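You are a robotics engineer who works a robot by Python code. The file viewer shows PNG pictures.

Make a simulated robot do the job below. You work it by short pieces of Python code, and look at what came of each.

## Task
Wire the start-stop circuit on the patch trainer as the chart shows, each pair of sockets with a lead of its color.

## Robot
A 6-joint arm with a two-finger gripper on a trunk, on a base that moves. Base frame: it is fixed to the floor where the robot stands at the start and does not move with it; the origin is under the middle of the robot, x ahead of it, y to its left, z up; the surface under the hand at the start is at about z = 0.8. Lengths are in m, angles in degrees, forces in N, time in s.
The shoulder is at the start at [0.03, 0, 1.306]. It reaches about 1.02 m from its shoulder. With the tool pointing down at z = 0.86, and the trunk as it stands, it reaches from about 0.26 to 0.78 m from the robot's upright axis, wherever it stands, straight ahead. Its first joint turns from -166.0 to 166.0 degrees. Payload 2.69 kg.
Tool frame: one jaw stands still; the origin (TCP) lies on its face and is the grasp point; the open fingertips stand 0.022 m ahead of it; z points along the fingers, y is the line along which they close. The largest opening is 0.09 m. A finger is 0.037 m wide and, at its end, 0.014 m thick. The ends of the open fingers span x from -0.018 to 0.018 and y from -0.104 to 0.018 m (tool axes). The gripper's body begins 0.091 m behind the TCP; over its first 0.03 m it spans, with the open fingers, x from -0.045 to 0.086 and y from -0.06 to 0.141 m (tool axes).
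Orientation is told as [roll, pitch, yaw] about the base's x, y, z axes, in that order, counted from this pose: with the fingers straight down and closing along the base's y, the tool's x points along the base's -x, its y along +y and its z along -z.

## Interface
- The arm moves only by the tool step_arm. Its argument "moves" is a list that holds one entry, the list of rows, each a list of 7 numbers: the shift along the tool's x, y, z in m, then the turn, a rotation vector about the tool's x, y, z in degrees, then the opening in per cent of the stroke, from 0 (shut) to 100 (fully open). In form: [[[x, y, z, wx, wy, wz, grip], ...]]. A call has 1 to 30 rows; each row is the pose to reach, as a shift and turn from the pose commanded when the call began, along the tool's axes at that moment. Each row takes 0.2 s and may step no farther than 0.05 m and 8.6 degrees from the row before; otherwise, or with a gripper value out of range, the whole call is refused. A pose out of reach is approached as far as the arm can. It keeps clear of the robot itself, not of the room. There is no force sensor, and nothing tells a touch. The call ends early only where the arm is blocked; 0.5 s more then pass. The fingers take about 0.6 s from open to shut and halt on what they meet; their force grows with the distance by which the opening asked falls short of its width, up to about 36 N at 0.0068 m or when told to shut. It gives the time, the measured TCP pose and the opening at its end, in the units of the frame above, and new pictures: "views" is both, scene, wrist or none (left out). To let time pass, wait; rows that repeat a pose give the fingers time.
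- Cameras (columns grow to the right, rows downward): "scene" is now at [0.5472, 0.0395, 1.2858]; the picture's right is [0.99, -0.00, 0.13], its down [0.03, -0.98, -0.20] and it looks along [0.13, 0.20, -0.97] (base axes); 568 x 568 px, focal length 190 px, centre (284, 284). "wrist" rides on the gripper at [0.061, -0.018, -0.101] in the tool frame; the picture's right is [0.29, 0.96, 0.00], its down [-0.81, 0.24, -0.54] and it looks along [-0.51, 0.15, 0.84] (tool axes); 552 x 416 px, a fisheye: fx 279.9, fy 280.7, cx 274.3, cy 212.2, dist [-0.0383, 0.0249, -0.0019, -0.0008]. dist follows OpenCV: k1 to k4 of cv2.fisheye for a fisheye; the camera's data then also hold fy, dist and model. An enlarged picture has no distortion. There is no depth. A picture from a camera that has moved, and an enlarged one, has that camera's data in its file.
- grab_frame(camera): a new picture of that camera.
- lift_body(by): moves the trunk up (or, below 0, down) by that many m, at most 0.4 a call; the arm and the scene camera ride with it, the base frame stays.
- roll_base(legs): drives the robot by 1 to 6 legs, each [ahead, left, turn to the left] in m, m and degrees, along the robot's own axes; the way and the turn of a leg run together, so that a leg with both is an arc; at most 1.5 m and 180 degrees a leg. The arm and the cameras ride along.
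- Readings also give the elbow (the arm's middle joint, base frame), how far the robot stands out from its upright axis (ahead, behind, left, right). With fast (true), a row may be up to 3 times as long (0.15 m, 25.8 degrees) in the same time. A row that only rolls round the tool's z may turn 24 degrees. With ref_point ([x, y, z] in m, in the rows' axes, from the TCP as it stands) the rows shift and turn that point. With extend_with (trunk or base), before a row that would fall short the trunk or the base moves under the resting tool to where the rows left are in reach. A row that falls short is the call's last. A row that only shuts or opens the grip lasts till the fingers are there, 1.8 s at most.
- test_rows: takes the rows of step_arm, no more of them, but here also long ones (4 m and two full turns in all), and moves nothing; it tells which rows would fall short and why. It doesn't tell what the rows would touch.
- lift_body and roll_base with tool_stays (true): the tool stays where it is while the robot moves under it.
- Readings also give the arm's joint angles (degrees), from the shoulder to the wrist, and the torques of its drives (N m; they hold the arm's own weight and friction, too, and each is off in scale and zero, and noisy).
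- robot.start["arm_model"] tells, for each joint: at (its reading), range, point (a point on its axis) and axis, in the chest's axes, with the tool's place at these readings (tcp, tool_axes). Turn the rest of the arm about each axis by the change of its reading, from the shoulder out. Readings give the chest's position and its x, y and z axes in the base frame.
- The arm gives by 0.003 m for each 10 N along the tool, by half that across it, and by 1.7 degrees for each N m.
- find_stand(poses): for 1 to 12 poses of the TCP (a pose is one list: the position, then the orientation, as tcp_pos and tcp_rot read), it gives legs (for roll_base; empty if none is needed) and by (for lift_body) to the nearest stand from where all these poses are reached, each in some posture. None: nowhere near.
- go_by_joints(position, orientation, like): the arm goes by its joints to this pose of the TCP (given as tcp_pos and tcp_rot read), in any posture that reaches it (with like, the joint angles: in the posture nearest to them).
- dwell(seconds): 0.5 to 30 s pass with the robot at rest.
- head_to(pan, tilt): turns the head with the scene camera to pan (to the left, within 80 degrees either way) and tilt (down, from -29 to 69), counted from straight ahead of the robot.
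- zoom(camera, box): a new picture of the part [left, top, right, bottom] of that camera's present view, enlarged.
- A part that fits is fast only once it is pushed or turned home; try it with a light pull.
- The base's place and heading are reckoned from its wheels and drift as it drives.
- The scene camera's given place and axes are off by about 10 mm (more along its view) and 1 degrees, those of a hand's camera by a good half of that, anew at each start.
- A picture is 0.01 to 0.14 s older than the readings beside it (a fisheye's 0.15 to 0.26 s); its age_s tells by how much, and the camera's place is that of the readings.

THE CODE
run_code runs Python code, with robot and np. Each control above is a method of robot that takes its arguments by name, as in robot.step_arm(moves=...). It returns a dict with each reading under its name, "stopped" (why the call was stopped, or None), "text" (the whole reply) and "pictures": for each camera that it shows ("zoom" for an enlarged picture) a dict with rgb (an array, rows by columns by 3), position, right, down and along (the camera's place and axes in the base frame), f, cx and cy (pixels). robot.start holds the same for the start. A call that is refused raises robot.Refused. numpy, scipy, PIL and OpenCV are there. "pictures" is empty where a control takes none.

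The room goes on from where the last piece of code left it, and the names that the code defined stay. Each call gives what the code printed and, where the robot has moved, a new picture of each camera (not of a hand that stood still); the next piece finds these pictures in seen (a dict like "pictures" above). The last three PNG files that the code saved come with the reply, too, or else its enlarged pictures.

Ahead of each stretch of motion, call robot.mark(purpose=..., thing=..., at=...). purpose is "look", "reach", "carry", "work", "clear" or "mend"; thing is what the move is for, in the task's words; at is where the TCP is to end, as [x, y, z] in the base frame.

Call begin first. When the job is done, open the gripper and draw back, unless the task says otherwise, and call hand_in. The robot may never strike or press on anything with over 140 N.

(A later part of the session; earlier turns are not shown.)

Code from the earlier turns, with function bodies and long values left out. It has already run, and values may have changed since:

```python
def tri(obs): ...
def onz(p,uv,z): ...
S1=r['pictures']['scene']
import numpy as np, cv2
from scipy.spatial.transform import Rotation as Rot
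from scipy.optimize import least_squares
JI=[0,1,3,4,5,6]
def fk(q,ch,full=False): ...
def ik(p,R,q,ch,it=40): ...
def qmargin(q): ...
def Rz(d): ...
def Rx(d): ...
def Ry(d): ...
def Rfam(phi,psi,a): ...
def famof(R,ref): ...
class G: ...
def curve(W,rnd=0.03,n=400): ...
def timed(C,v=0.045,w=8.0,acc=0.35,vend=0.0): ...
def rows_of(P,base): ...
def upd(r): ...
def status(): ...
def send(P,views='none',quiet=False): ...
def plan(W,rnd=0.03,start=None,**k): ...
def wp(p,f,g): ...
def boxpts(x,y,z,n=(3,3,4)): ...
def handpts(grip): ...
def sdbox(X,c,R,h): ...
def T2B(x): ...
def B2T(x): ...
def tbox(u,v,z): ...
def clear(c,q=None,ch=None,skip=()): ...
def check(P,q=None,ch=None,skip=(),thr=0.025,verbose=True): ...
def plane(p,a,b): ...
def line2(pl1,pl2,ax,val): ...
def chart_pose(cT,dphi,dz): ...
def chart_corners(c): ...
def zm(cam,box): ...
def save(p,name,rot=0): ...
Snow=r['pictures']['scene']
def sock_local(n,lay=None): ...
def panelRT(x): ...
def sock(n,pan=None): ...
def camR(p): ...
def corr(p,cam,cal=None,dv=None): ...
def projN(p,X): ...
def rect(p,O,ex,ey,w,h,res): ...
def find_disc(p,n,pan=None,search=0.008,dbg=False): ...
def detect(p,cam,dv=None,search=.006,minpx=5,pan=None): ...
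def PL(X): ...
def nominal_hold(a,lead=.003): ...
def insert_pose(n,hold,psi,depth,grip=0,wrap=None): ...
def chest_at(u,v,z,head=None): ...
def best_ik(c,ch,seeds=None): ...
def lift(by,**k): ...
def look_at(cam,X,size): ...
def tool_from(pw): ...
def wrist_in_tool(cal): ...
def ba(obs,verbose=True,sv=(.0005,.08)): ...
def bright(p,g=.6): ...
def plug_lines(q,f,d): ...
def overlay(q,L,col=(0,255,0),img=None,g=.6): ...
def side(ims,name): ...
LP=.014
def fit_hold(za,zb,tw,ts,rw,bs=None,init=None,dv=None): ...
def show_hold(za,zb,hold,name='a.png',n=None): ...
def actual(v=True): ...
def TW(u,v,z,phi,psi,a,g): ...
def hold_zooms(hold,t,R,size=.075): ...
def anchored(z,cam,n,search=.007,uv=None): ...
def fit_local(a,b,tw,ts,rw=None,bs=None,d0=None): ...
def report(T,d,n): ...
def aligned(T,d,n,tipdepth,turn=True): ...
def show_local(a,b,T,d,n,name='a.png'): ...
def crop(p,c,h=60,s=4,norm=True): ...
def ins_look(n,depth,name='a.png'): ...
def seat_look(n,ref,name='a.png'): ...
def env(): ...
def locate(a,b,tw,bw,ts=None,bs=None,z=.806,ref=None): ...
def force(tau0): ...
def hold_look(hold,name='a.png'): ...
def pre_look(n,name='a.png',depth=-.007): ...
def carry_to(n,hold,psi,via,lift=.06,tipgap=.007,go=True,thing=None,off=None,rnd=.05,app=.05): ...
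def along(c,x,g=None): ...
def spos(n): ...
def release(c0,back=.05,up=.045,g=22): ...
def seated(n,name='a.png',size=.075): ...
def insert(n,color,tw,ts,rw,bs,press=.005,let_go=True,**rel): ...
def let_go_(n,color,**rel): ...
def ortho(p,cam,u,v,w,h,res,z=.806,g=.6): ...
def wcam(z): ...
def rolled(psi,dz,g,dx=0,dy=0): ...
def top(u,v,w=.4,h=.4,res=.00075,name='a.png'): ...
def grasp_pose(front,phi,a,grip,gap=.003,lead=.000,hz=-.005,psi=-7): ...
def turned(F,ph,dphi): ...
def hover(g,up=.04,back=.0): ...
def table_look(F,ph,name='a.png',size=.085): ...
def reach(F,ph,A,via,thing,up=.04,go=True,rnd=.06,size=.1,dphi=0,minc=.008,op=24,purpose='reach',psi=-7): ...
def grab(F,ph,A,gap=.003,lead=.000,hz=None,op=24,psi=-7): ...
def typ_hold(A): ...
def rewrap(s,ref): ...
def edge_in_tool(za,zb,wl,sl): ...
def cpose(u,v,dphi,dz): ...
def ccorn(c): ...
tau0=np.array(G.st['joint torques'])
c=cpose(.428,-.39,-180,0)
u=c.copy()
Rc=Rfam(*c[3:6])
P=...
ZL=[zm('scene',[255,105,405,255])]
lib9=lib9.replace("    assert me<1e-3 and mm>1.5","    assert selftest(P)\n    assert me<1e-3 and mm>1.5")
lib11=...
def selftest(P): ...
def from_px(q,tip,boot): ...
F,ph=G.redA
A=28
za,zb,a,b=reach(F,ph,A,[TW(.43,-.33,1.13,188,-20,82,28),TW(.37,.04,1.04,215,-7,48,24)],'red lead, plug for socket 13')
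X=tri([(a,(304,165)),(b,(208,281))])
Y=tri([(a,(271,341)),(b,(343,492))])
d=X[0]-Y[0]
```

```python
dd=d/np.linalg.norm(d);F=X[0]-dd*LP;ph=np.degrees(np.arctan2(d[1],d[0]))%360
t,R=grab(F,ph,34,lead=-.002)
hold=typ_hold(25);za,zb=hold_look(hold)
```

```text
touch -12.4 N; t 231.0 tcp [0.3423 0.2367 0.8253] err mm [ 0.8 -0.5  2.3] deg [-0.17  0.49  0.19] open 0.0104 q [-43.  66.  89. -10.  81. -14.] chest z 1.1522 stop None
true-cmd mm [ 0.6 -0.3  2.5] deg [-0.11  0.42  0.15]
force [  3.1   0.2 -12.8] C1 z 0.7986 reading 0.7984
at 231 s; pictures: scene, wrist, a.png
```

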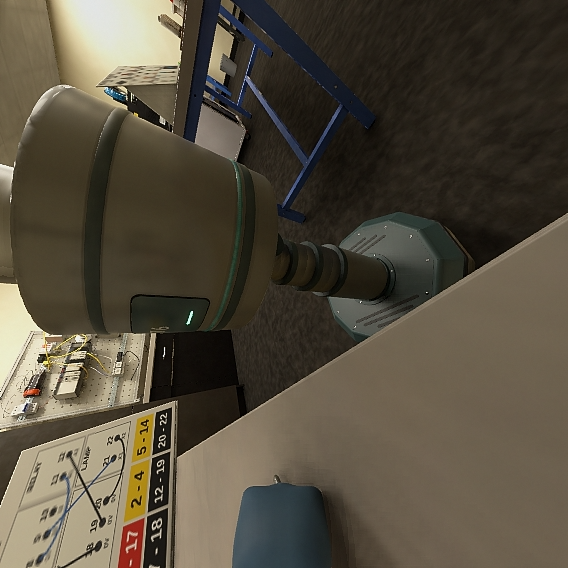

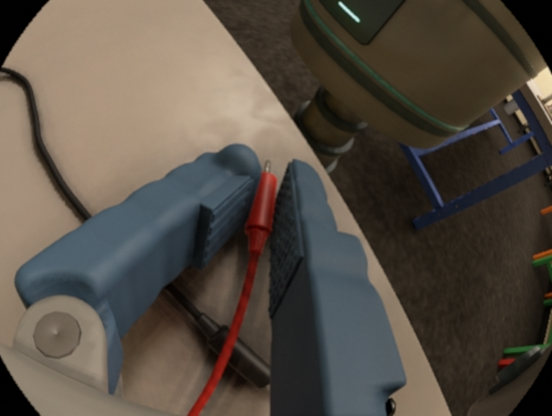

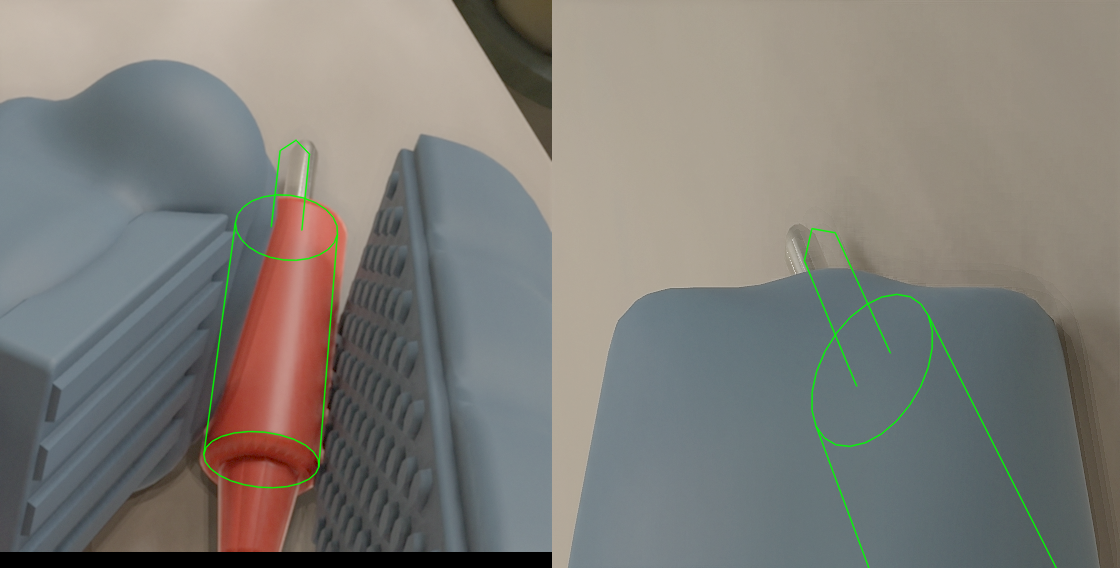

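```python
lib9=lib9.replace("off=np.array([-.0028,.0005,.0012])","off=np.array([-.0008,.0003,.0008])").replace("tipgap=.007","tipgap=.0075");open('/workdir/lib9.py','w').write(lib9);exec(lib9)
env0=env
def env():
    E=env0();s=B2T(sock(13))
    for k,dv,dz,r_,h_ in(('STOP',-.025,.055,.015,.016),('START',-.025,.142+.062,.017,.016),('lamp',-.495,.055,.015,.012),('relay',-.495,.142+.061,.017,.022)):
        E[k]=tbox((G.up-h_,G.up),(s[1]+dv-r_,s[1]+dv+r_),(s[2]+dz-r_,s[2]+dz+r_))
    return E
hold=fit_hold(za,zb,(305,144),(243,229),(258,466),(264,272),init=hold)
print('lead',hold[0]@hold[1]-np.array([.018,0,.022])@hold[1])
n=13
za,zb,a,b=carry_to(n,hold,-10,[TW(.46,.22,.92,295,-7,34,0)],thing='red lead, plug for socket 13')
```

```text
hold f mm [-2.3 -7.1 31.6] alpha 26.6 yaw -1.3 res [ 3.9 -5.2  4.   2.3  0.  -0.4  0.9]
lead -0.0003660822519323814
rows 20 ikerr 0.0000 margin 31 maxdq 11 qend [ -48.   60.  100. -127.   50.  -29.] min elbow 89 min|j6| 50
  near: fix/STOP 15@19, mov/STOP 19@19, mov/panel 19@19, fix/panel 20@19
t 235.5 tcp [0.6034 0.4193 0.8771] err mm [-0.8  0.8 -2.4] deg [-0.04  0.13  0.26] open 0.0104 q [ -48.   60.  100. -127.   51.  -29.] chest z 1.1523 stop None
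wrist disc off mm [-2.  -1.1] inl 72; scene disc off mm [ 0.9 -0. ] inl 72;
at 235 s; pictures: scene, wrist, a.png, b.png
```

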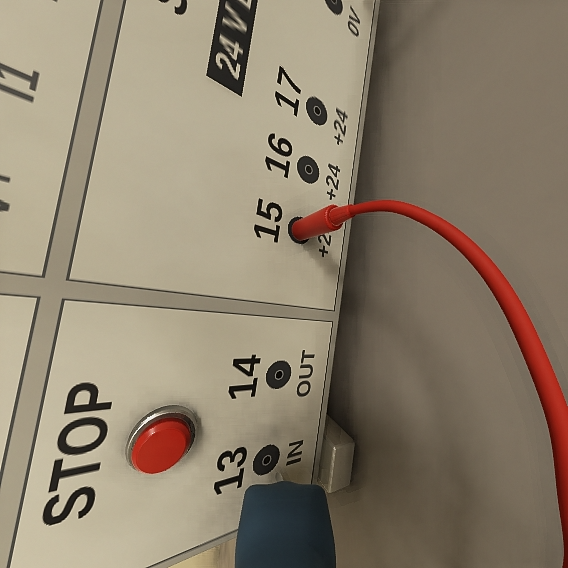

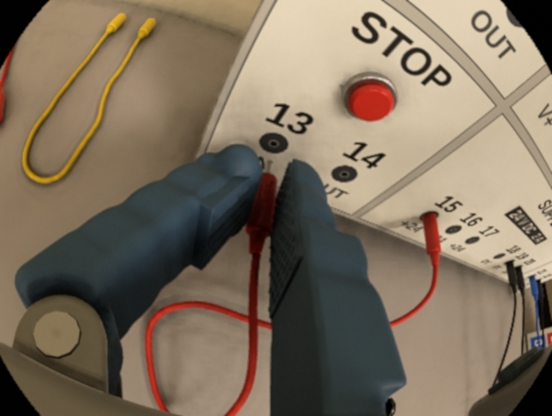

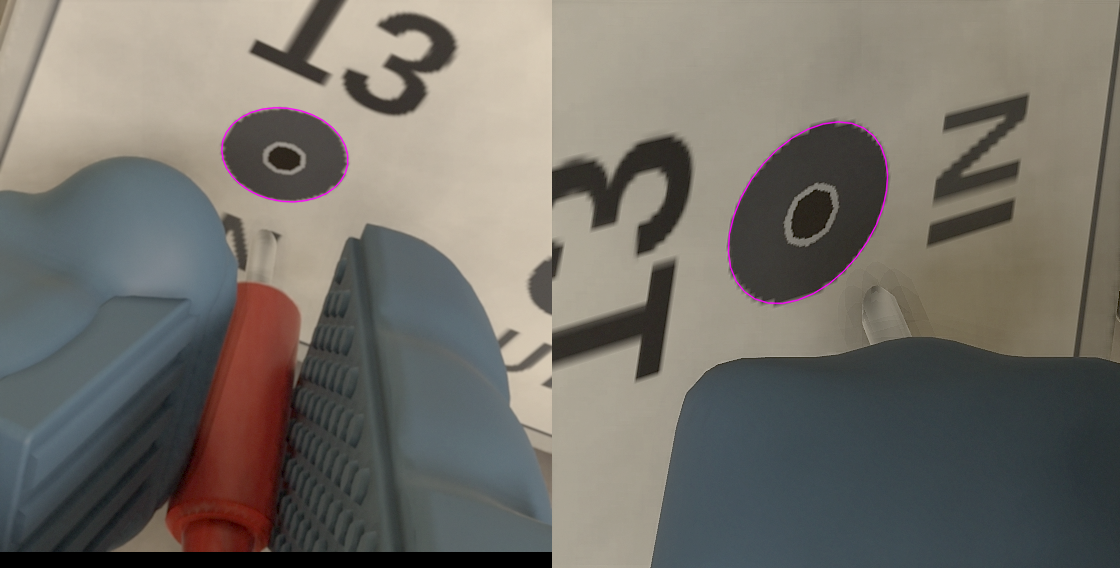

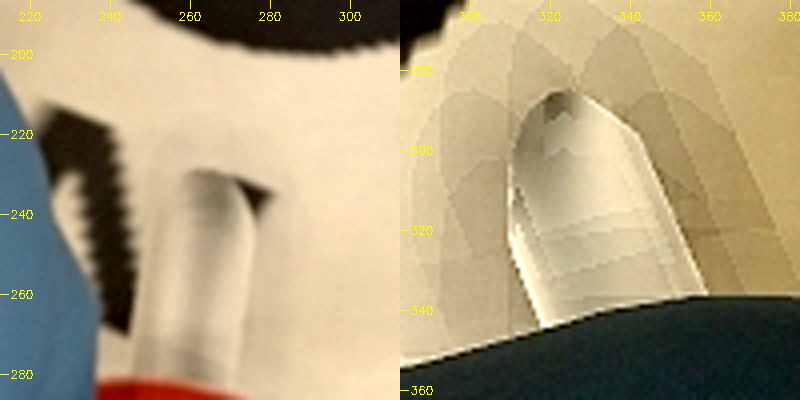

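```python
insert(13,'red',(265,232),(320,290),(218,523),(339,339))
```

```text
res [ 5.3 -6.9  3.2  3.4 -0.4 -0.4  0.1 -1.1  2.8]
tip: depth -10.2 left -0.4 up -2.4 mm; axis left -1.5 up -1.6 deg
fed: depth 6.5 force [ 5.4  0.5 -0.3] 0.0104
pressed: depth 14.5 force [16.6  2.7 -2.6] 0.0104
pulled: depth 14.1 force [ 0.3 -2.1  2. ]
pulled: depth 14.2 force [-7.3 -2.7  4.6]
t 241.6 tcp [0.5763 0.4175 0.9247] err mm [-0.8 -0.  -1.3] deg [-0.2   0.05  0.4 ] open 0.0195 q [ -50.   53.  107. -127.   52.  -29.] chest z 1.1515 stop None
wrist disc off mm [-2.   1.6] inl 31; scene disc off mm [ 0.9 -0.1] inl 40;
at 242 s; pictures: scene, wrist, a.png
```

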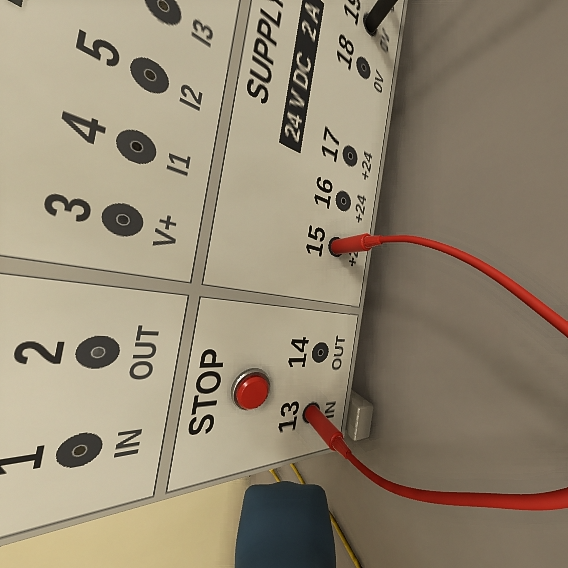

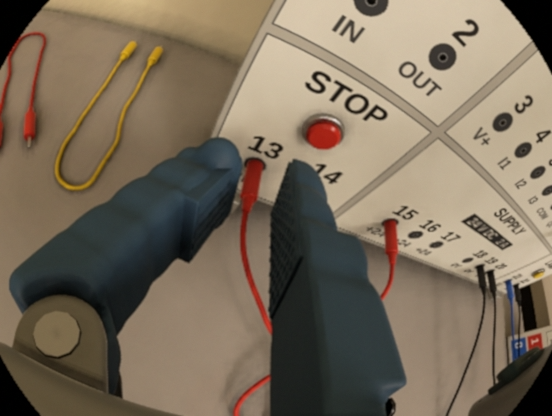

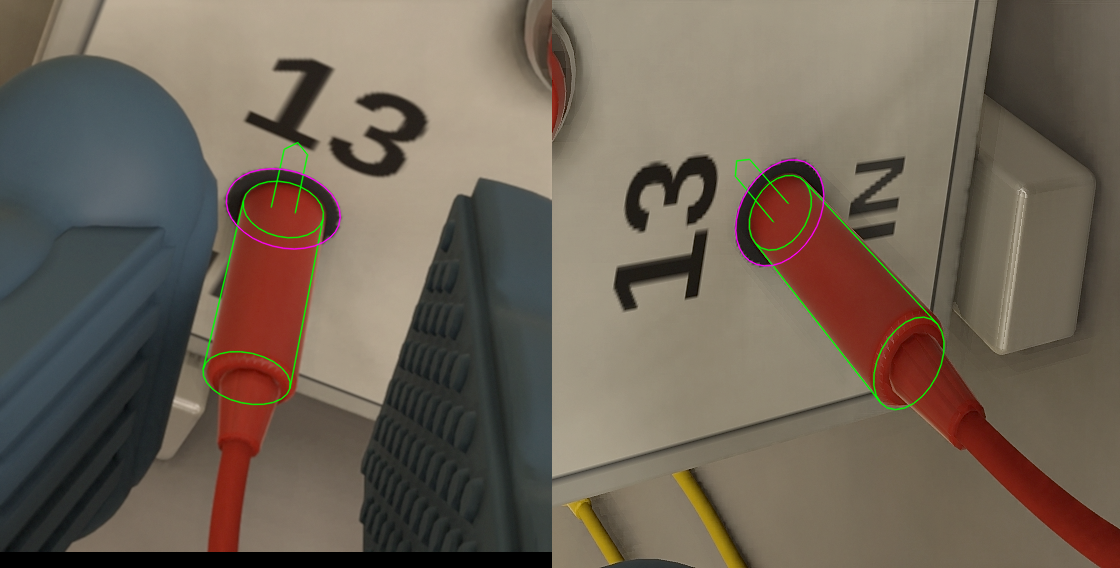

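```python
F,ph=G.blkB;A=28
za,zb,a,b=reach(F,ph,A,[TW(.48,.28,.99,310,-5,45,24),TW(.38,.26,.98,200,0,62,24),TW(.40,.24,.92,125,-5,40,24)],'black lead, plug for socket 12',up=.045,size=.12)
```

```text
rows 36 ikerr 0.0000 margin 31 maxdq 13 qend [-11.  56. 116.  75.  64.   0.] min elbow 91 min|j6| 51
  near: 
rows 1 ikerr 0.0000 margin 34 maxdq 7 qend [-11.  63. 113.  76.  63.  -3.] min elbow 113 min|j6| 63
  near: body/table 17@0, head/table 20@0
would fall short: row 21, 22, 23, 24, 25, 26, 27, 28, 29, 30 (row 21: joint 3 at its end (1 is at the shoulder); short by 0.004 m and 169.0 degrees; another posture of the arm reaches the last pose; with extend_with the robot looks for a place from which the rows are in reach)
Traceback (most recent call last):
  File "code102", line 3, in <module>
    za,zb,a,b=reach(F,ph,A,[TW(.48,.28,.99,310,-5,45,24),TW(.38,.26,.98,200,0,62,24),TW(.40,.24,.92,125,-5,40,24)],'black lead, plug for socket 12',up=.045,size=.12)
              ~~~~~^^^^^^^^^^^^^^^^^^^^^^^^^^^^^^^^^^^^^^^^^^^^^^^^^^^^^^^^^^^^^^^^^^^^^^^^^^^^^^^^^^^^^^^^^^^^^^^^^^^^^^^^^^^^^^^^^^^^^^^^^^^^^^^^^^^^^^^^^^^^^^^^^^
AssertionError
at 242 s; pictures: scene, wrist
```

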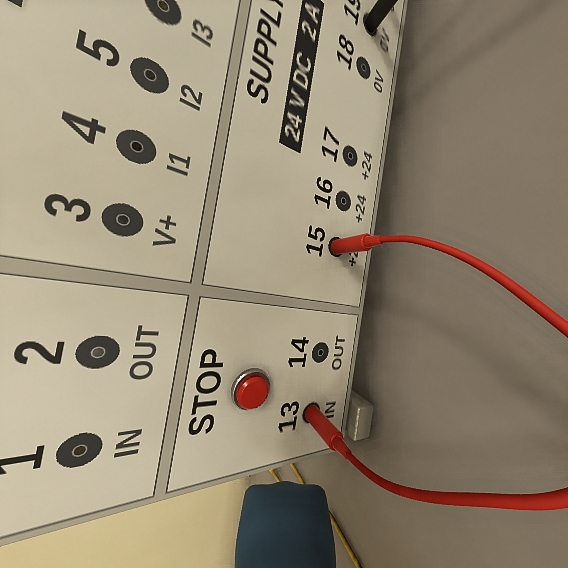

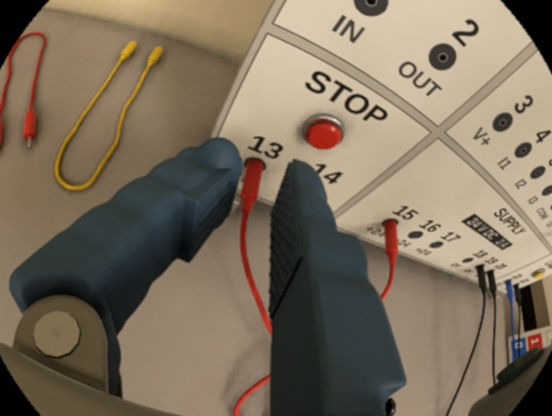

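```python
def rows_of(P,base):
    p0=base[:3];Rb=Rfam(*base[3:6]);out=[];prev=np.zeros(3)
    for c in P:
        rv=np.degrees(Rot.from_matrix(Rb.T@Rfam(*c[3:6])).as_rotvec());m=np.linalg.norm(rv)
        if m>1e-6:
            alt=rv*(1-360/m)
            if np.linalg.norm(alt-prev)<np.linalg.norm(rv-prev): rv=alt
        prev=rv;out.append([float(x) for x in np.r_[Rb.T@(c[:3]-p0),rv,np.clip(c[6],0,100)]])
    return out
za,zb,a,b=reach(F,ph,A,[TW(.48,.28,.99,310,-5,45,24),TW(.38,.26,.98,200,0,62,24),TW(.40,.24,.92,125,-5,40,24)],'black lead, plug for socket 12',up=.045,size=.12)
```

```text
rows 36 ikerr 0.0000 margin 31 maxdq 13 qend [-11.  56. 116.  75.  64.   0.] min elbow 91 min|j6| 51
  near: 
rows 1 ikerr 0.0000 margin 34 maxdq 7 qend [-11.  63. 113.  76.  63.  -3.] min elbow 113 min|j6| 63
  near: body/table 17@0, head/table 20@0
t 249.8 tcp [0.386  0.2823 0.8667] err mm [ 0.2 -1.  -1.3] deg [ 0.04 -0.06  0.21] open 0.0208 q [-12.  56. 117.  75.  64.  -0.] chest z 1.1515 stop None
true-cmd mm [-0.1 -1.1 -1.4] deg [ 0.04 -0.04  0.24]
at 250 s; pictures: scene, wrist, a.png
```

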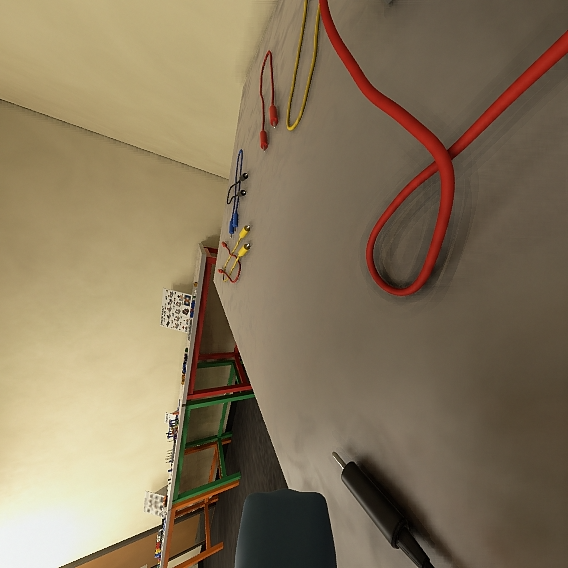

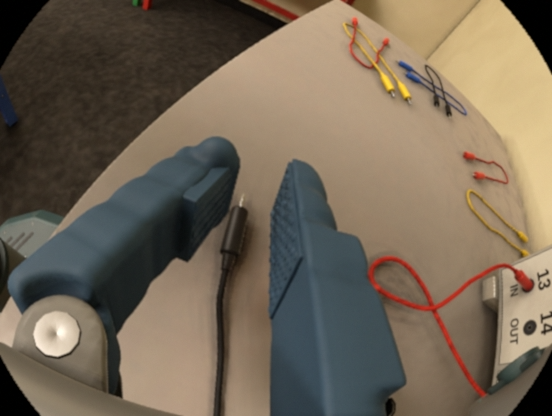

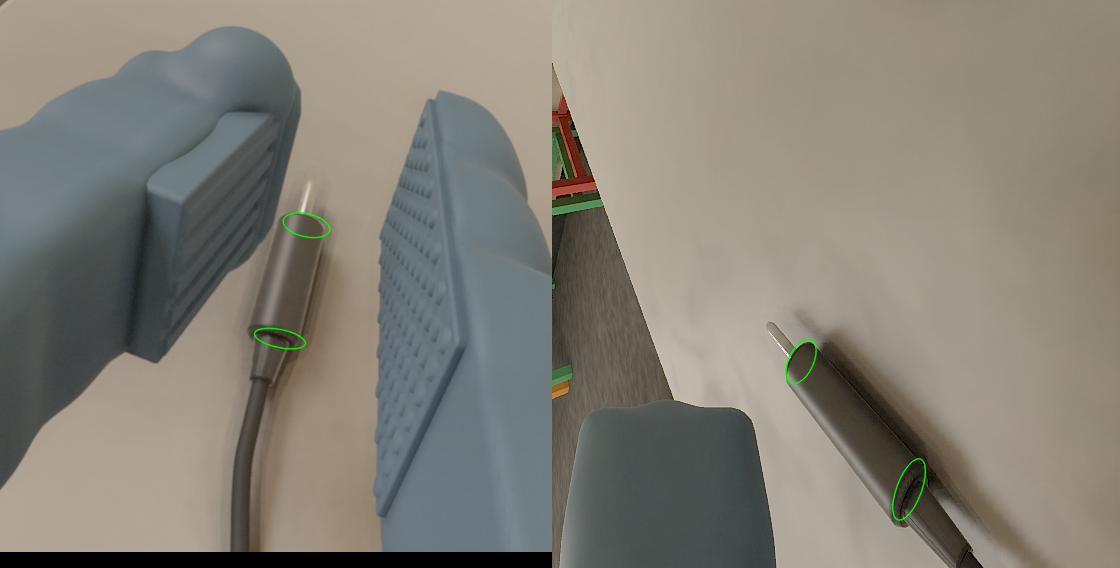

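```python
lib11=lib11.replace("g[:2]-=G.off[:2]","g[:2]-=G.off[:2];g[2]-=np.clip((G.off[2]+G.p[2]-G.cmd[2])/2-.001,-.002,.001)");open('/workdir/lib11.py','w').write(lib11);exec(lib11)
F,ph=locate(a,b,(311,181),(260,379),(217,323),(413,556))
t,R=grab(F,ph,A,lead=.0005)
hold=typ_hold(A);za,zb=hold_look(hold)
via=[TW(.47,.08,1.03,65,0,32,0),TW(.54,-.15,1.06,15,0,30,0)]
for ps in(0,-8):
    P,Q=carry_to(12,hold,ps,via,go=False);check([insert_pose(12,hold,ps,0)],q=Q[-1],thr=.05)
```

```text
wrist: tip [0.4138 0.2418 0.806 ] len 54.6 phi(table) 104.6 | scene: diff mm [1.2 0.6 0. ] phi 105.2 | stereo z 0.8049 0.8044
touch -7.8 N; t 252.1 tcp [0.3824 0.2798 0.8237] err mm [-0.7 -1.6 -0.3] deg [0.12 0.32 0.49] open 0.0101 q [-11.  62. 114.  77.  63.  -4.] chest z 1.1515 stop None
true-cmd mm [-2.1 -1.1 -1.1] deg [0.08 0.34 0.57]
force [ 0.7  0.3 -3.6] C1 z 0.7969 reading 0.7977
rows 19 ikerr 0.0000 margin 10 maxdq 9 qend [ 15.  37. 116. 147.  38.  16.] min elbow 115 min|j6| 38
  near: mov/relay 19@18
rows 1 ikerr 0.0000 margin 17 maxdq 3 qend [ 14.  39. 113. 147.  36.  17.] min elbow 113 min|j6| 36
  near: mov/panel -1@0, fix/panel 0@0, mov/relay 8@0, fix/relay 17@0, head/chart 49@0
rows 19 ikerr 0.0000 margin 8 maxdq 12 qend [ 13.  37. 117. 156.  39.   2.] min elbow 115 min|j6| 39
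  near: mov/relay 20@18
rows 1 ikerr 0.0000 margin 7 maxdq 3 qend [ 12.  38. 114. 157.  37.   3.] min elbow 114 min|j6| 37
  near: mov/panel -0@0, fix/panel 0@0, mov/relay 10@0, fix/relay 13@0
at 252 s; pictures: scene, wrist, a.png
```

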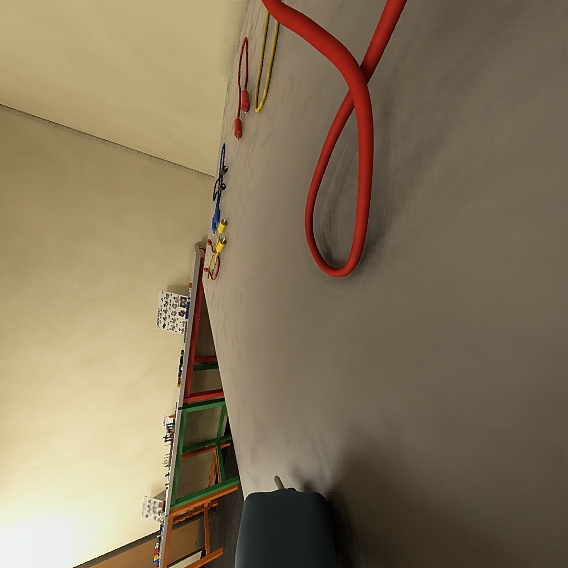

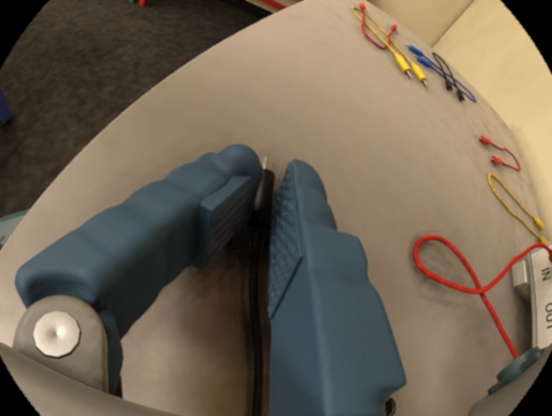

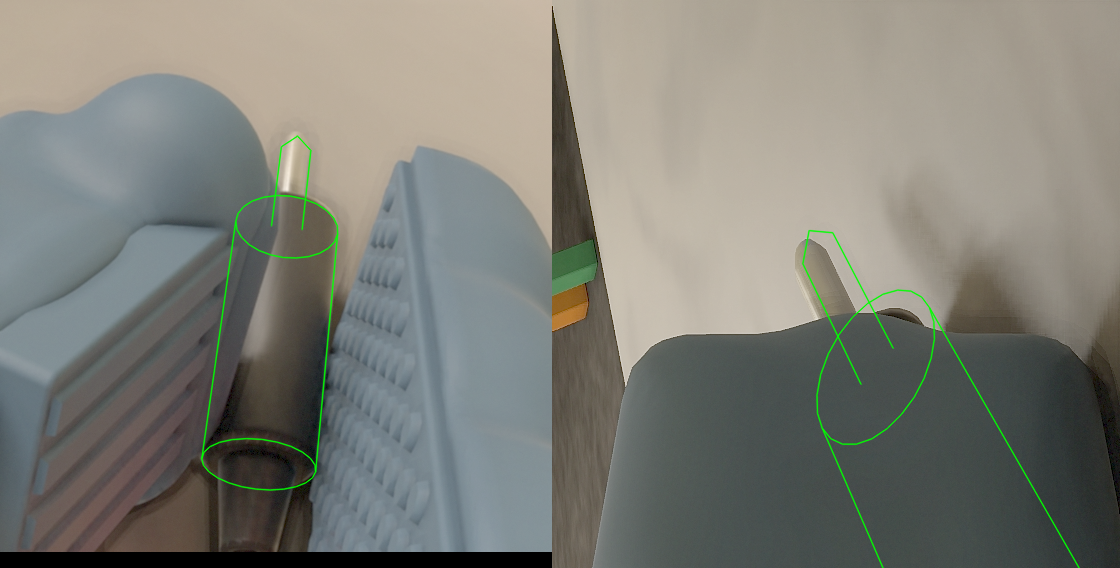

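```python
n=12
za,zb,a,b=carry_to(n,hold,0,via,thing='black lead, plug for socket 12')
Xr=sock(12)+panelRT(G.pan)[0]@[-.015,.025,.06]
zr=look_at('wrist',Xr,.09);zs_=look_at('scene',Xr,.09)
E=env()['relay'];cs=np.array([[i,j,k] for i in(-1,1) for j in(-1,1) for k in(-1,1)])*E[2]@E[1].T+E[0]
L=[cs[[i,j]] for i in range(8) for j in range(i) if bin(i^j).count('1')==1]
qa=corr(zr,'wrist');qa['position']=a['position']
side([overlay(qa,L),overlay(corr(zs_,'scene'),L)],'c.png')
```

```text
rows 19 ikerr 0.0000 margin 10 maxdq 9 qend [ 15.  37. 116. 147.  38.  16.] min elbow 115 min|j6| 38
  near: mov/relay 19@18
t 257.0 tcp [ 0.7035 -0.0943  1.0182] err mm [ 1.2  0.7 -3.4] deg [ 0.19 -0.    0.26] open 0.0101 q [ 15.  37. 117. 147.  39.  16.] chest z 1.1505 stop None
wrist disc off mm [-3.4  1.6] inl 50; scene disc off mm [-0.1  0.1] inl 55;
at 257 s; pictures: scene, wrist, a.png, b.png, c.png
```

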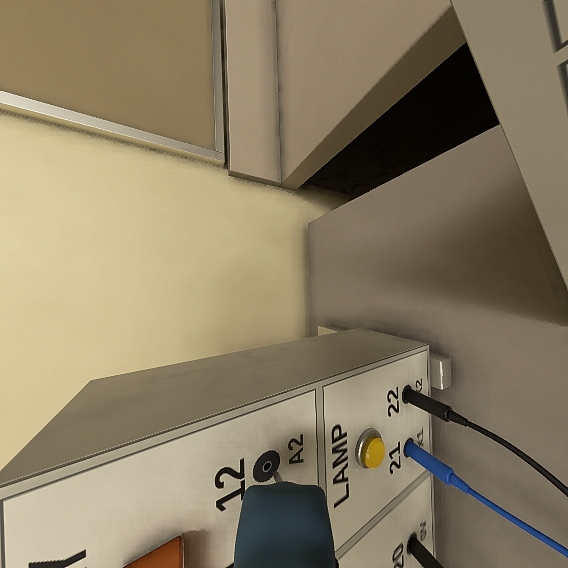

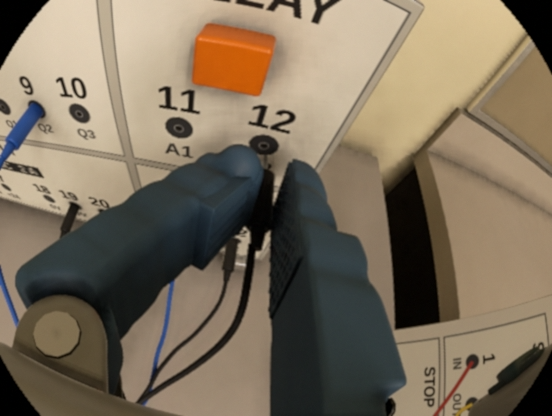

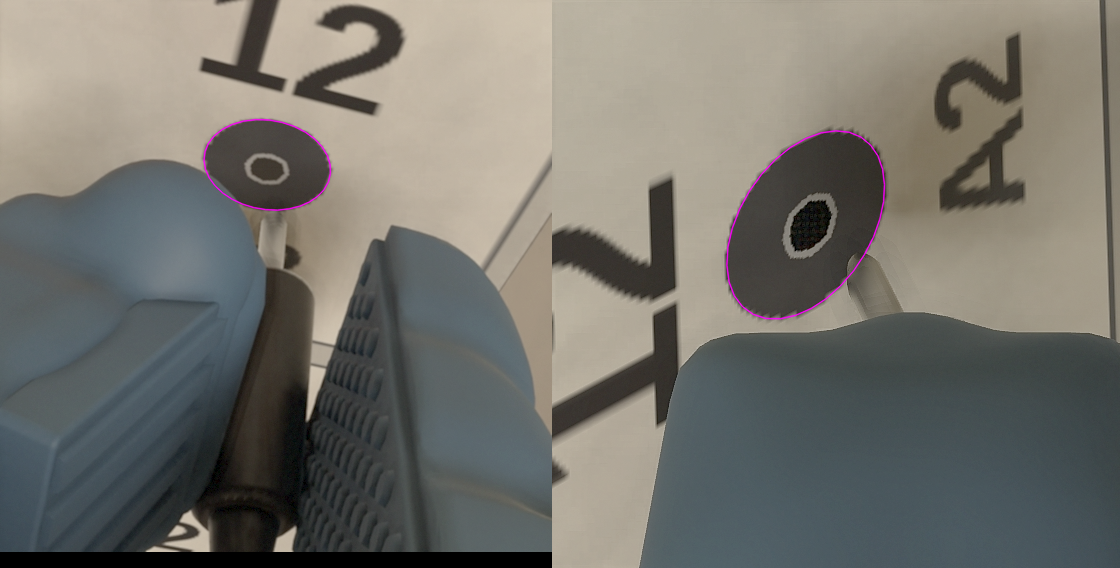

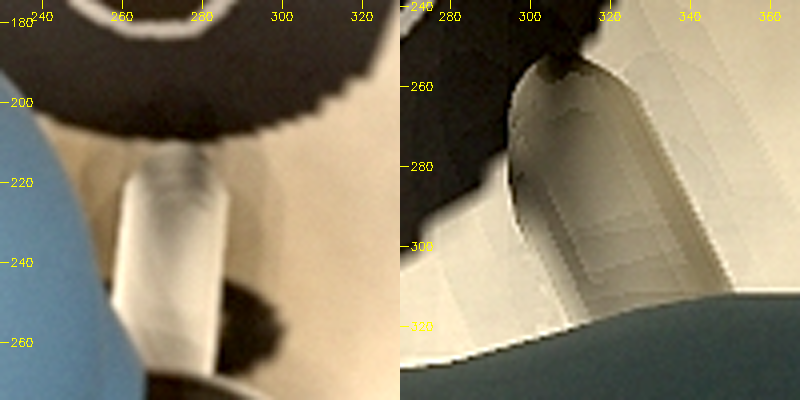

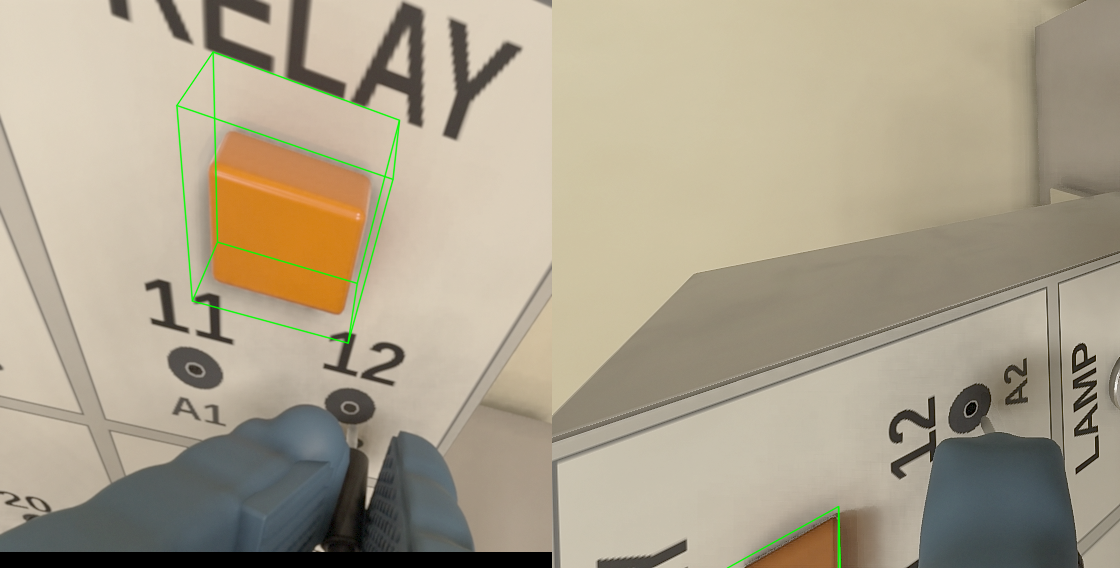

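```python
insert(12,'black',(275,212),(304,257),(246,512),(332,313),up=.025,back=.055)
```

```text
res [-4.6  4.8 -2.2 -3.3  0.5 -0.6 -0.   2.  -2.8]
tip: depth -6.6 left -1.6 up -2.0 mm; axis left 1.7 up -2.2 deg
fed: depth 6.4 force [ 5.8 -0.2 -0.6] 0.0101
pressed: depth 14.2 force [21.6 -2.8 -2. ] 0.0101
pulled: depth 13.6 force [-2.3  0.9  1.7]
t 262.3 tcp [ 0.6666 -0.1027  1.0458] err mm [ 0.8  0.9 -1.5] deg [0.21 0.26 0.51] open 0.02 q [ 17.  32. 123. 147.  41.  15.] chest z 1.1518 stop None
wrist disc off mm [-2.1  2.5] inl 49; scene disc off mm [0.1 0.2] inl 48;
at 262 s; pictures: scene, wrist, a.png
```

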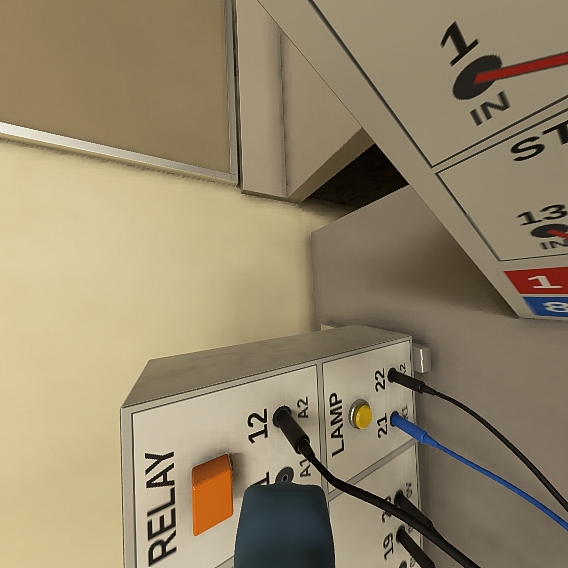

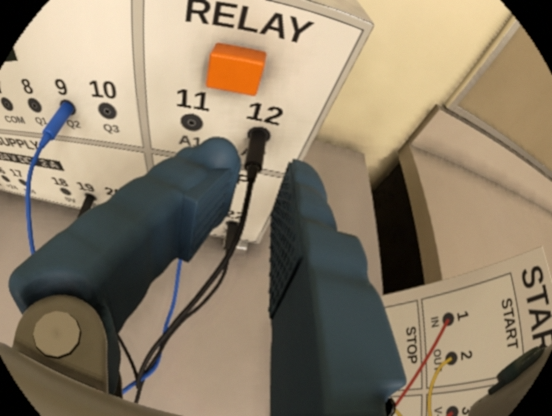

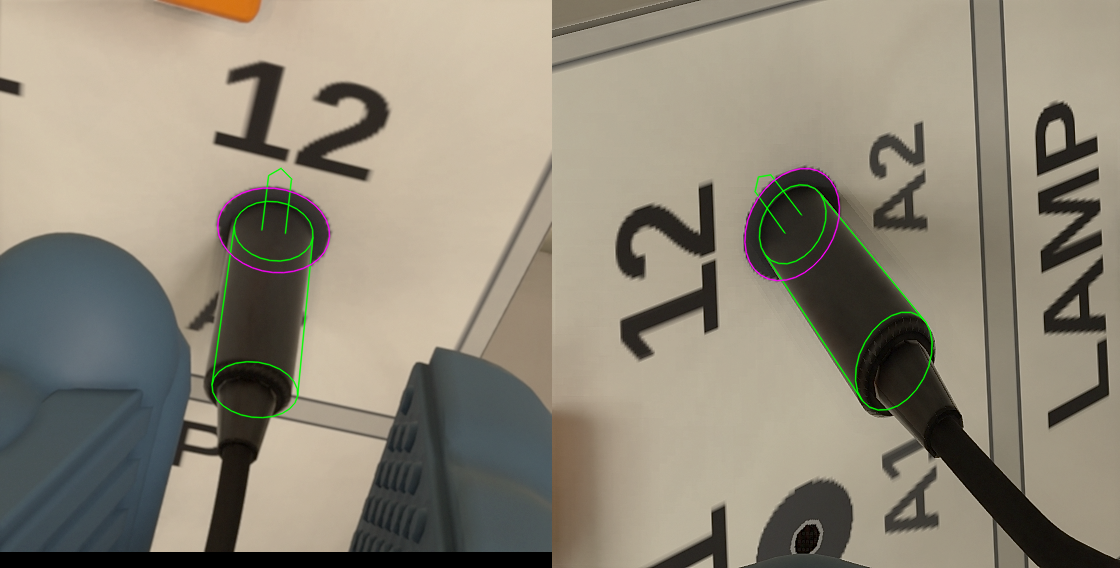

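```python
q=corr(Snow,'scene');print('blue table feet',[B2T(onz(q,uv,0.0))[:2] for uv in[(457,290),(495,392)]])
q=corr(G.views[3][1],'scene');print([B2T(onz(q,uv,0.0))[:2] for uv in[(327,226),(474,212)]],'top corner',B2T(onz(q,(372,92),.8))[:2],B2T(onz(q,(372,92),.9))[:2])
ims=[ortho(S1,'scene',.62,.63,.6,.66,.0012),ortho(Snow,'scene',.62,.63,.6,.66,.0012)]
side(ims,'a.png')
```

```text
blue table feet [array([-0.8208, -0.1943]), array([-0.7622,  0.4456])]
[array([-0.7545,  0.435 ]), array([-1.0733,  1.7733])] top corner [-0.991   0.5352] [-0.6398  0.4598]
at 262 s; pictures: a.png
```

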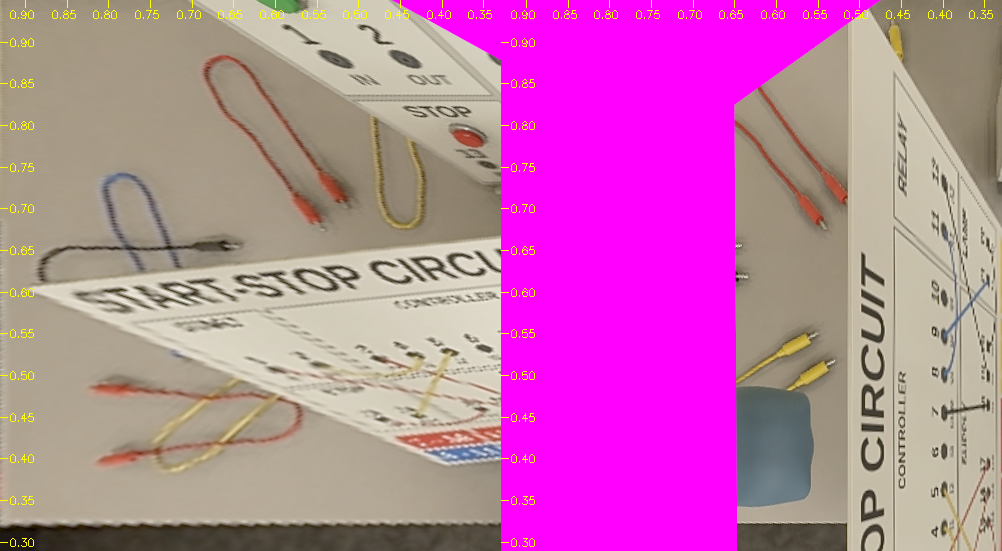

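```python
lib12=r'''
def drive(u,v):
    "to the stand (u,v) of the table frame, keeping the heading"
    x,y,hd=G.st['robot x, y, heading'];tg=T2B([u,v,0])[:2];d=Rz(-hd)[:2,:2]@(tg-[x,y])
    r=robot.roll_base(legs=[[float(d[0]),float(d[1]),0.]]);x1,y1,h1=r['robot x, y, heading']
    G.cmd[:2]=np.array([x1,y1])+Rz(h1-hd)[:2,:2]@(G.cmd[:2]-[x,y]);G.cmd[3]+=h1-hd
    upd(r);print('stand',B2T([x1,y1,0])[:2],h1,r['stopped']);status();return r
def relocate(boxes=None,search=.012):
    "fits the panel's place anew from the head camera and moves the table frame with it"
    p=robot.grab_frame(camera='scene')['pictures']['scene'];q=corr(p,'scene');obs=[]
    vis=[n for n in range(1,23) if n not in G.done and (sock(n)-q['position'])@q['along']>.03 and (np.abs(projN(q,sock(n))[0]-284)<275).all()]
    left=list(vis)
    while left:
        n0=left[0];uv=projN(q,np.array([sock(n) for n in left]));near=[n for n,w in zip(left,uv) if np.abs(w-uv[0]).max()<75]
        U=projN(q,np.array([sock(n) for n in near]));c=(U.min(0)+U.max(0))/2;s=max(110,np.ptp(U,axis=0).max()+60);o=np.clip(c-s/2,0,568-s)
        z=corr(zm('scene',[o[0],o[1],o[0]+s,o[1]+s]),'scene')
        for n in near:
            f=find_disc(z,n,search=search)
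            if f and f['inl']>=45: obs.append((z,n,f['uv'],f['off']))
        left=[n for n in left if n not in near]
    print('seen',[(n,list(np.round(o*1000,1))) for _,n,_,o in obs][:6],len(obs))
    if len(obs)<3: print('too few sockets');return
    p0=G.pan.copy()
    def mk(x): return p0+np.r_[x[0],x[1],0,x[2],0,0]
    r=least_squares(lambda x:np.r_[np.concatenate([(projN(z,sock(n,mk(x)))[0]-uv)*np.linalg.norm(sock(n)-z['position'])/z['f']/.0003 for z,n,uv,_ in obs]),x[:2]/.015,x[2]/.7],[0,0,0.],loss='soft_l1',x_scale='jac')
    sd=np.sqrt(np.diag(np.linalg.inv(r.jac.T@r.jac)))
    print('panel shift mm',np.round(r.x[:2]*1000,1),'turn %.2f'%r.x[2],'rms %.2f'%np.sqrt(np.mean(r.fun**2)),'sd',np.round(sd*[1000,1000,1],2))
    new=mk(r.x);dR=Rz(r.x[2]);G.To=new[:3]+dR@(G.To-p0[:3]);G.To[2]=0;G.th+=r.x[2];G.pan=new
'''
open('/workdir/lib12.py','w').write(lib12);exec(lib12)
ST=(.04,.55)
robot.mark(purpose='reach',thing='third black lead, plug for socket 18',at=[float(x) for x in T2B([.617,.672,.825])])
P=plan([TW(.50,-.17,1.10,45,0,40,24),TW(.44,-.02,1.12,170,0,65,24),TW(.55,.12,1.07,268,-5,45,24)],rnd=.06)
Q,w_,me,mm=check(P,thr=.06);print(np.round(Q[::5][:,JI]));assert me<1e-3 and mm>3 and selftest(P)
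send(P);r=drive(*ST);relocate();top(.62,.66,.56,.56,.001)
```

```text
rows 38 ikerr 0.0000 margin 21 maxdq 15 qend [-39.  41.  87. -36.  84. -48.] min elbow 86 min|j6| 41
  near: fix/p12 24@0, mov/p12 25@0, mov/relay 42@0, fix/relay 46@0, head/chart 59@1
[[ 18.  31. 123. 143.  41.  17.]
 [ 28.  23. 121.  78.  51.  46.]
 [ 25.  24. 110.  46.  70.  47.]
 [ 13.  27. 101.  26.  81.  35.]
 [  0.  24. 101.  10.  83.  17.]
 [-13.  26.  98.  -1.  84.  -4.]
 [-26.  35.  88. -15.  90. -26.]
 [-38.  40.  86. -32.  86. -45.]]
t 271.5 tcp [0.5162 0.222  1.0695] err mm [-0.8 -0.7 -0.5] deg [-0.01 -0.04  0.26] open 0.0218 q [-40.  40.  88. -36.  83. -47.] chest z 1.1523 stop None
stand [0.0399 0.5498] -0.4 None
t 274.7 tcp [0.4556 0.7599 1.0682] err mm [ 4.9 -7.1 -1.8] deg [ 0.09 -0.02 -0.24] open 0.0218 q [-39.  40.  88. -36.  83. -47.] chest z 1.1505 stop None
seen [(1, [np.float64(-3.7), np.float64(-0.8)]), (2, [np.float64(-3.6), np.float64(-0.7)]), (3, [np.float64(-3.4), np.float64(-0.5)]), (4, [np.float64(-3.1), np.float64(-0.4)]), (5, [np.float64(-2.8), np.float64(-0.3)]), (6, [np.float64(-2.5), np.float64(-0.2)])] 12
panel shift mm [0.3 0.8] turn -0.27 rms 0.29 sd [0.14 0.23 0.04]
at 275 s; pictures: scene, wrist, a.png
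```

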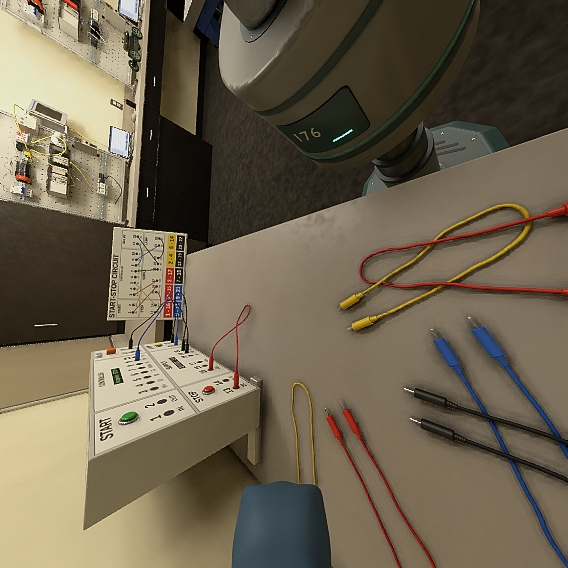

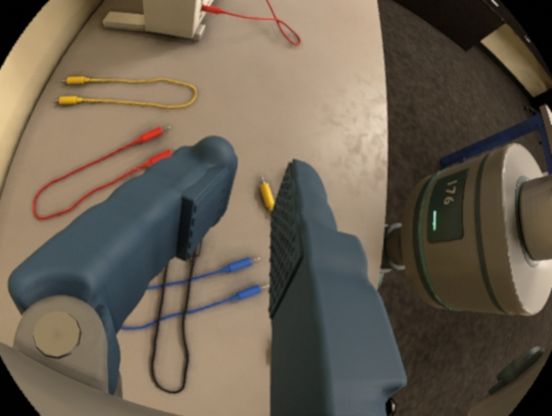

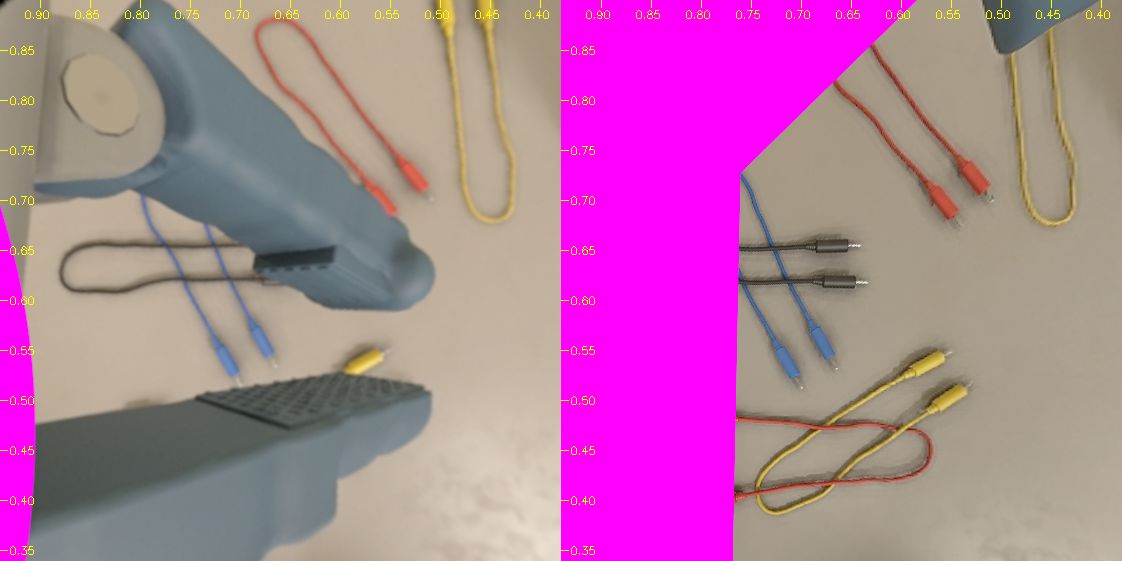

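```python
lib12=lib12.replace("    G.cmd[:2]=np.array([x1,y1])+Rz(h1-hd)[:2,:2]@(G.cmd[:2]-[x,y]);G.cmd[3]+=h1-hd\n","    R1=Rof(r['tcp_rot']);G.cmd[:2]+=(np.array(r['tcp_pos'])-G.p)[:2];G.cmd[3]+=np.degrees(Rot.from_matrix(R1@G.R.T).as_rotvec()[2])\n").replace("list(np.round(o*1000,1))","np.round(o*1000,1).tolist()")
open('/workdir/lib12.py','w').write(lib12);exec(lib12)
G.cmd[:2]=G.p[:2]+[.0008,.0007];G.cmd[3]-=.45;status()
q=corr(G.fr['scene'],'scene');G.Sleft=q;G.Wleft=corr(G.fr['wrist'],'wrist')
F,ph=from_px(q,(404,389),(453,405));A=28
za,zb,a,b=reach(F,ph,A,[],'third black lead, plug for socket 18')
```

```text
t 274.7 tcp [0.4556 0.7599 1.0682] err mm [-0.8 -0.7 -1.8] deg [ 0.09 -0.02  0.21] open 0.0218 q [-39.  40.  88. -36.  83. -47.] chest z 1.1505 stop None
[0.619  0.6343 0.806 ] 270.18079958146495
rows 8 ikerr 0.0000 margin 29 maxdq 6 qend [-43.  71.  72. -46.  86. -38.] min elbow 72 min|j6| 83
  near: 
rows 1 ikerr 0.0000 margin 30 maxdq 5 qend [-43.  76.  68. -46.  85. -37.] min elbow 68 min|j6| 85
  near: body/table 17@0, head/table 20@0
t 276.9 tcp [0.4741 0.7829 0.8603] err mm [-0.7  0.5 -2.7] deg [0.2  0.06 0.22] open 0.0218 q [-44.  70.  73. -46.  86. -37.] chest z 1.1519 stop None
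true-cmd mm [-1.6  1.1 -1.7] deg [ 0.19 -0.01  0.12]
at 277 s; pictures: scene, wrist, a.png
```

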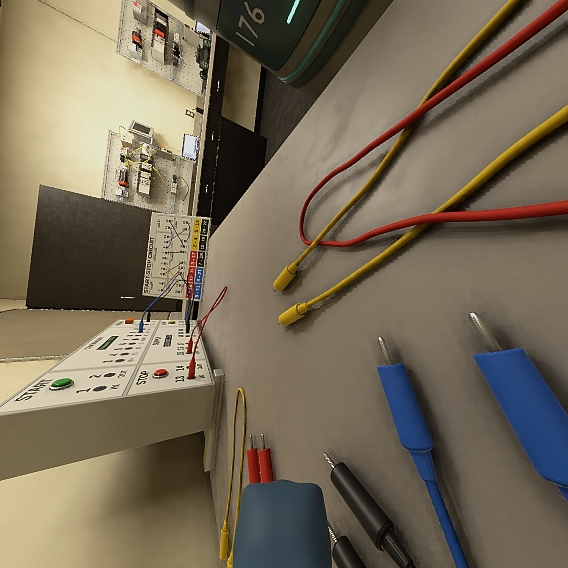

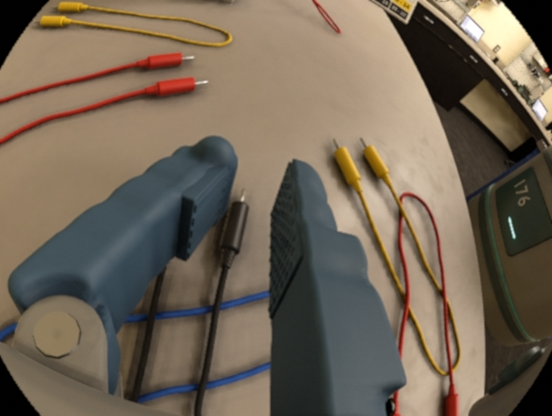

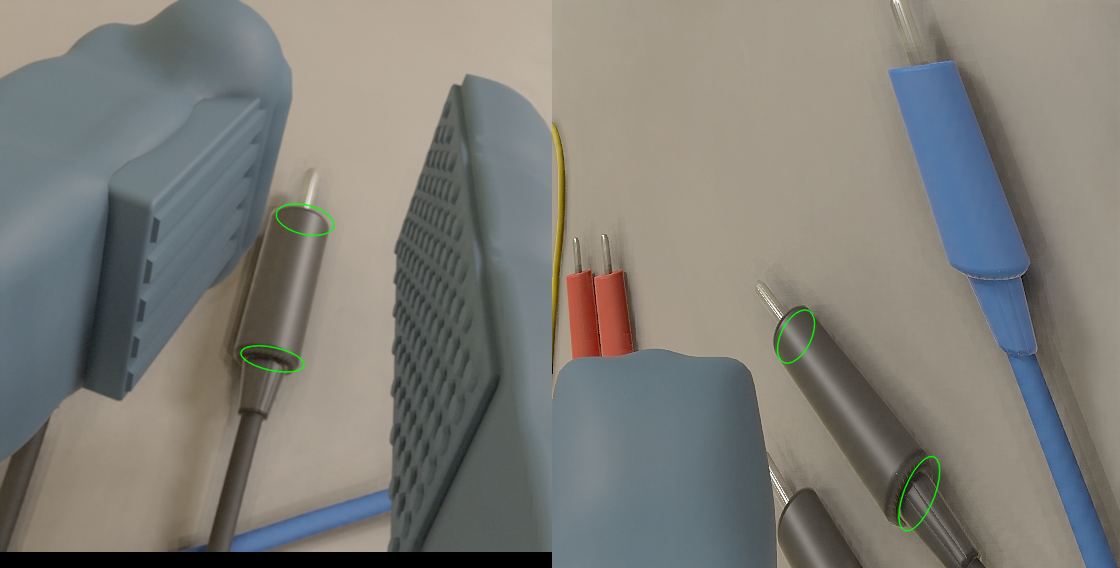

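```python
import inspect, os
print(status())
print(os.listdir('/workdir'))
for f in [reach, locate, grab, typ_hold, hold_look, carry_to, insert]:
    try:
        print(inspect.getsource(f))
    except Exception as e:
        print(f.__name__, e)
```

```text
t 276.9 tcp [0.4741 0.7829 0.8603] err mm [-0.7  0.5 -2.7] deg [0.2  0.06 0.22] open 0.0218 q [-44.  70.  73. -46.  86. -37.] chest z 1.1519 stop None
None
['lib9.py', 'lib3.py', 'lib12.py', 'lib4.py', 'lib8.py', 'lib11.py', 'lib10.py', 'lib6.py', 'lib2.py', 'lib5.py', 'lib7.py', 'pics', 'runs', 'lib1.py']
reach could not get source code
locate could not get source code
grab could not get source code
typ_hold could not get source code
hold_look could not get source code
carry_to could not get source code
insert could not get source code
at 277 s; pictures: none, as the robot has not moved
```

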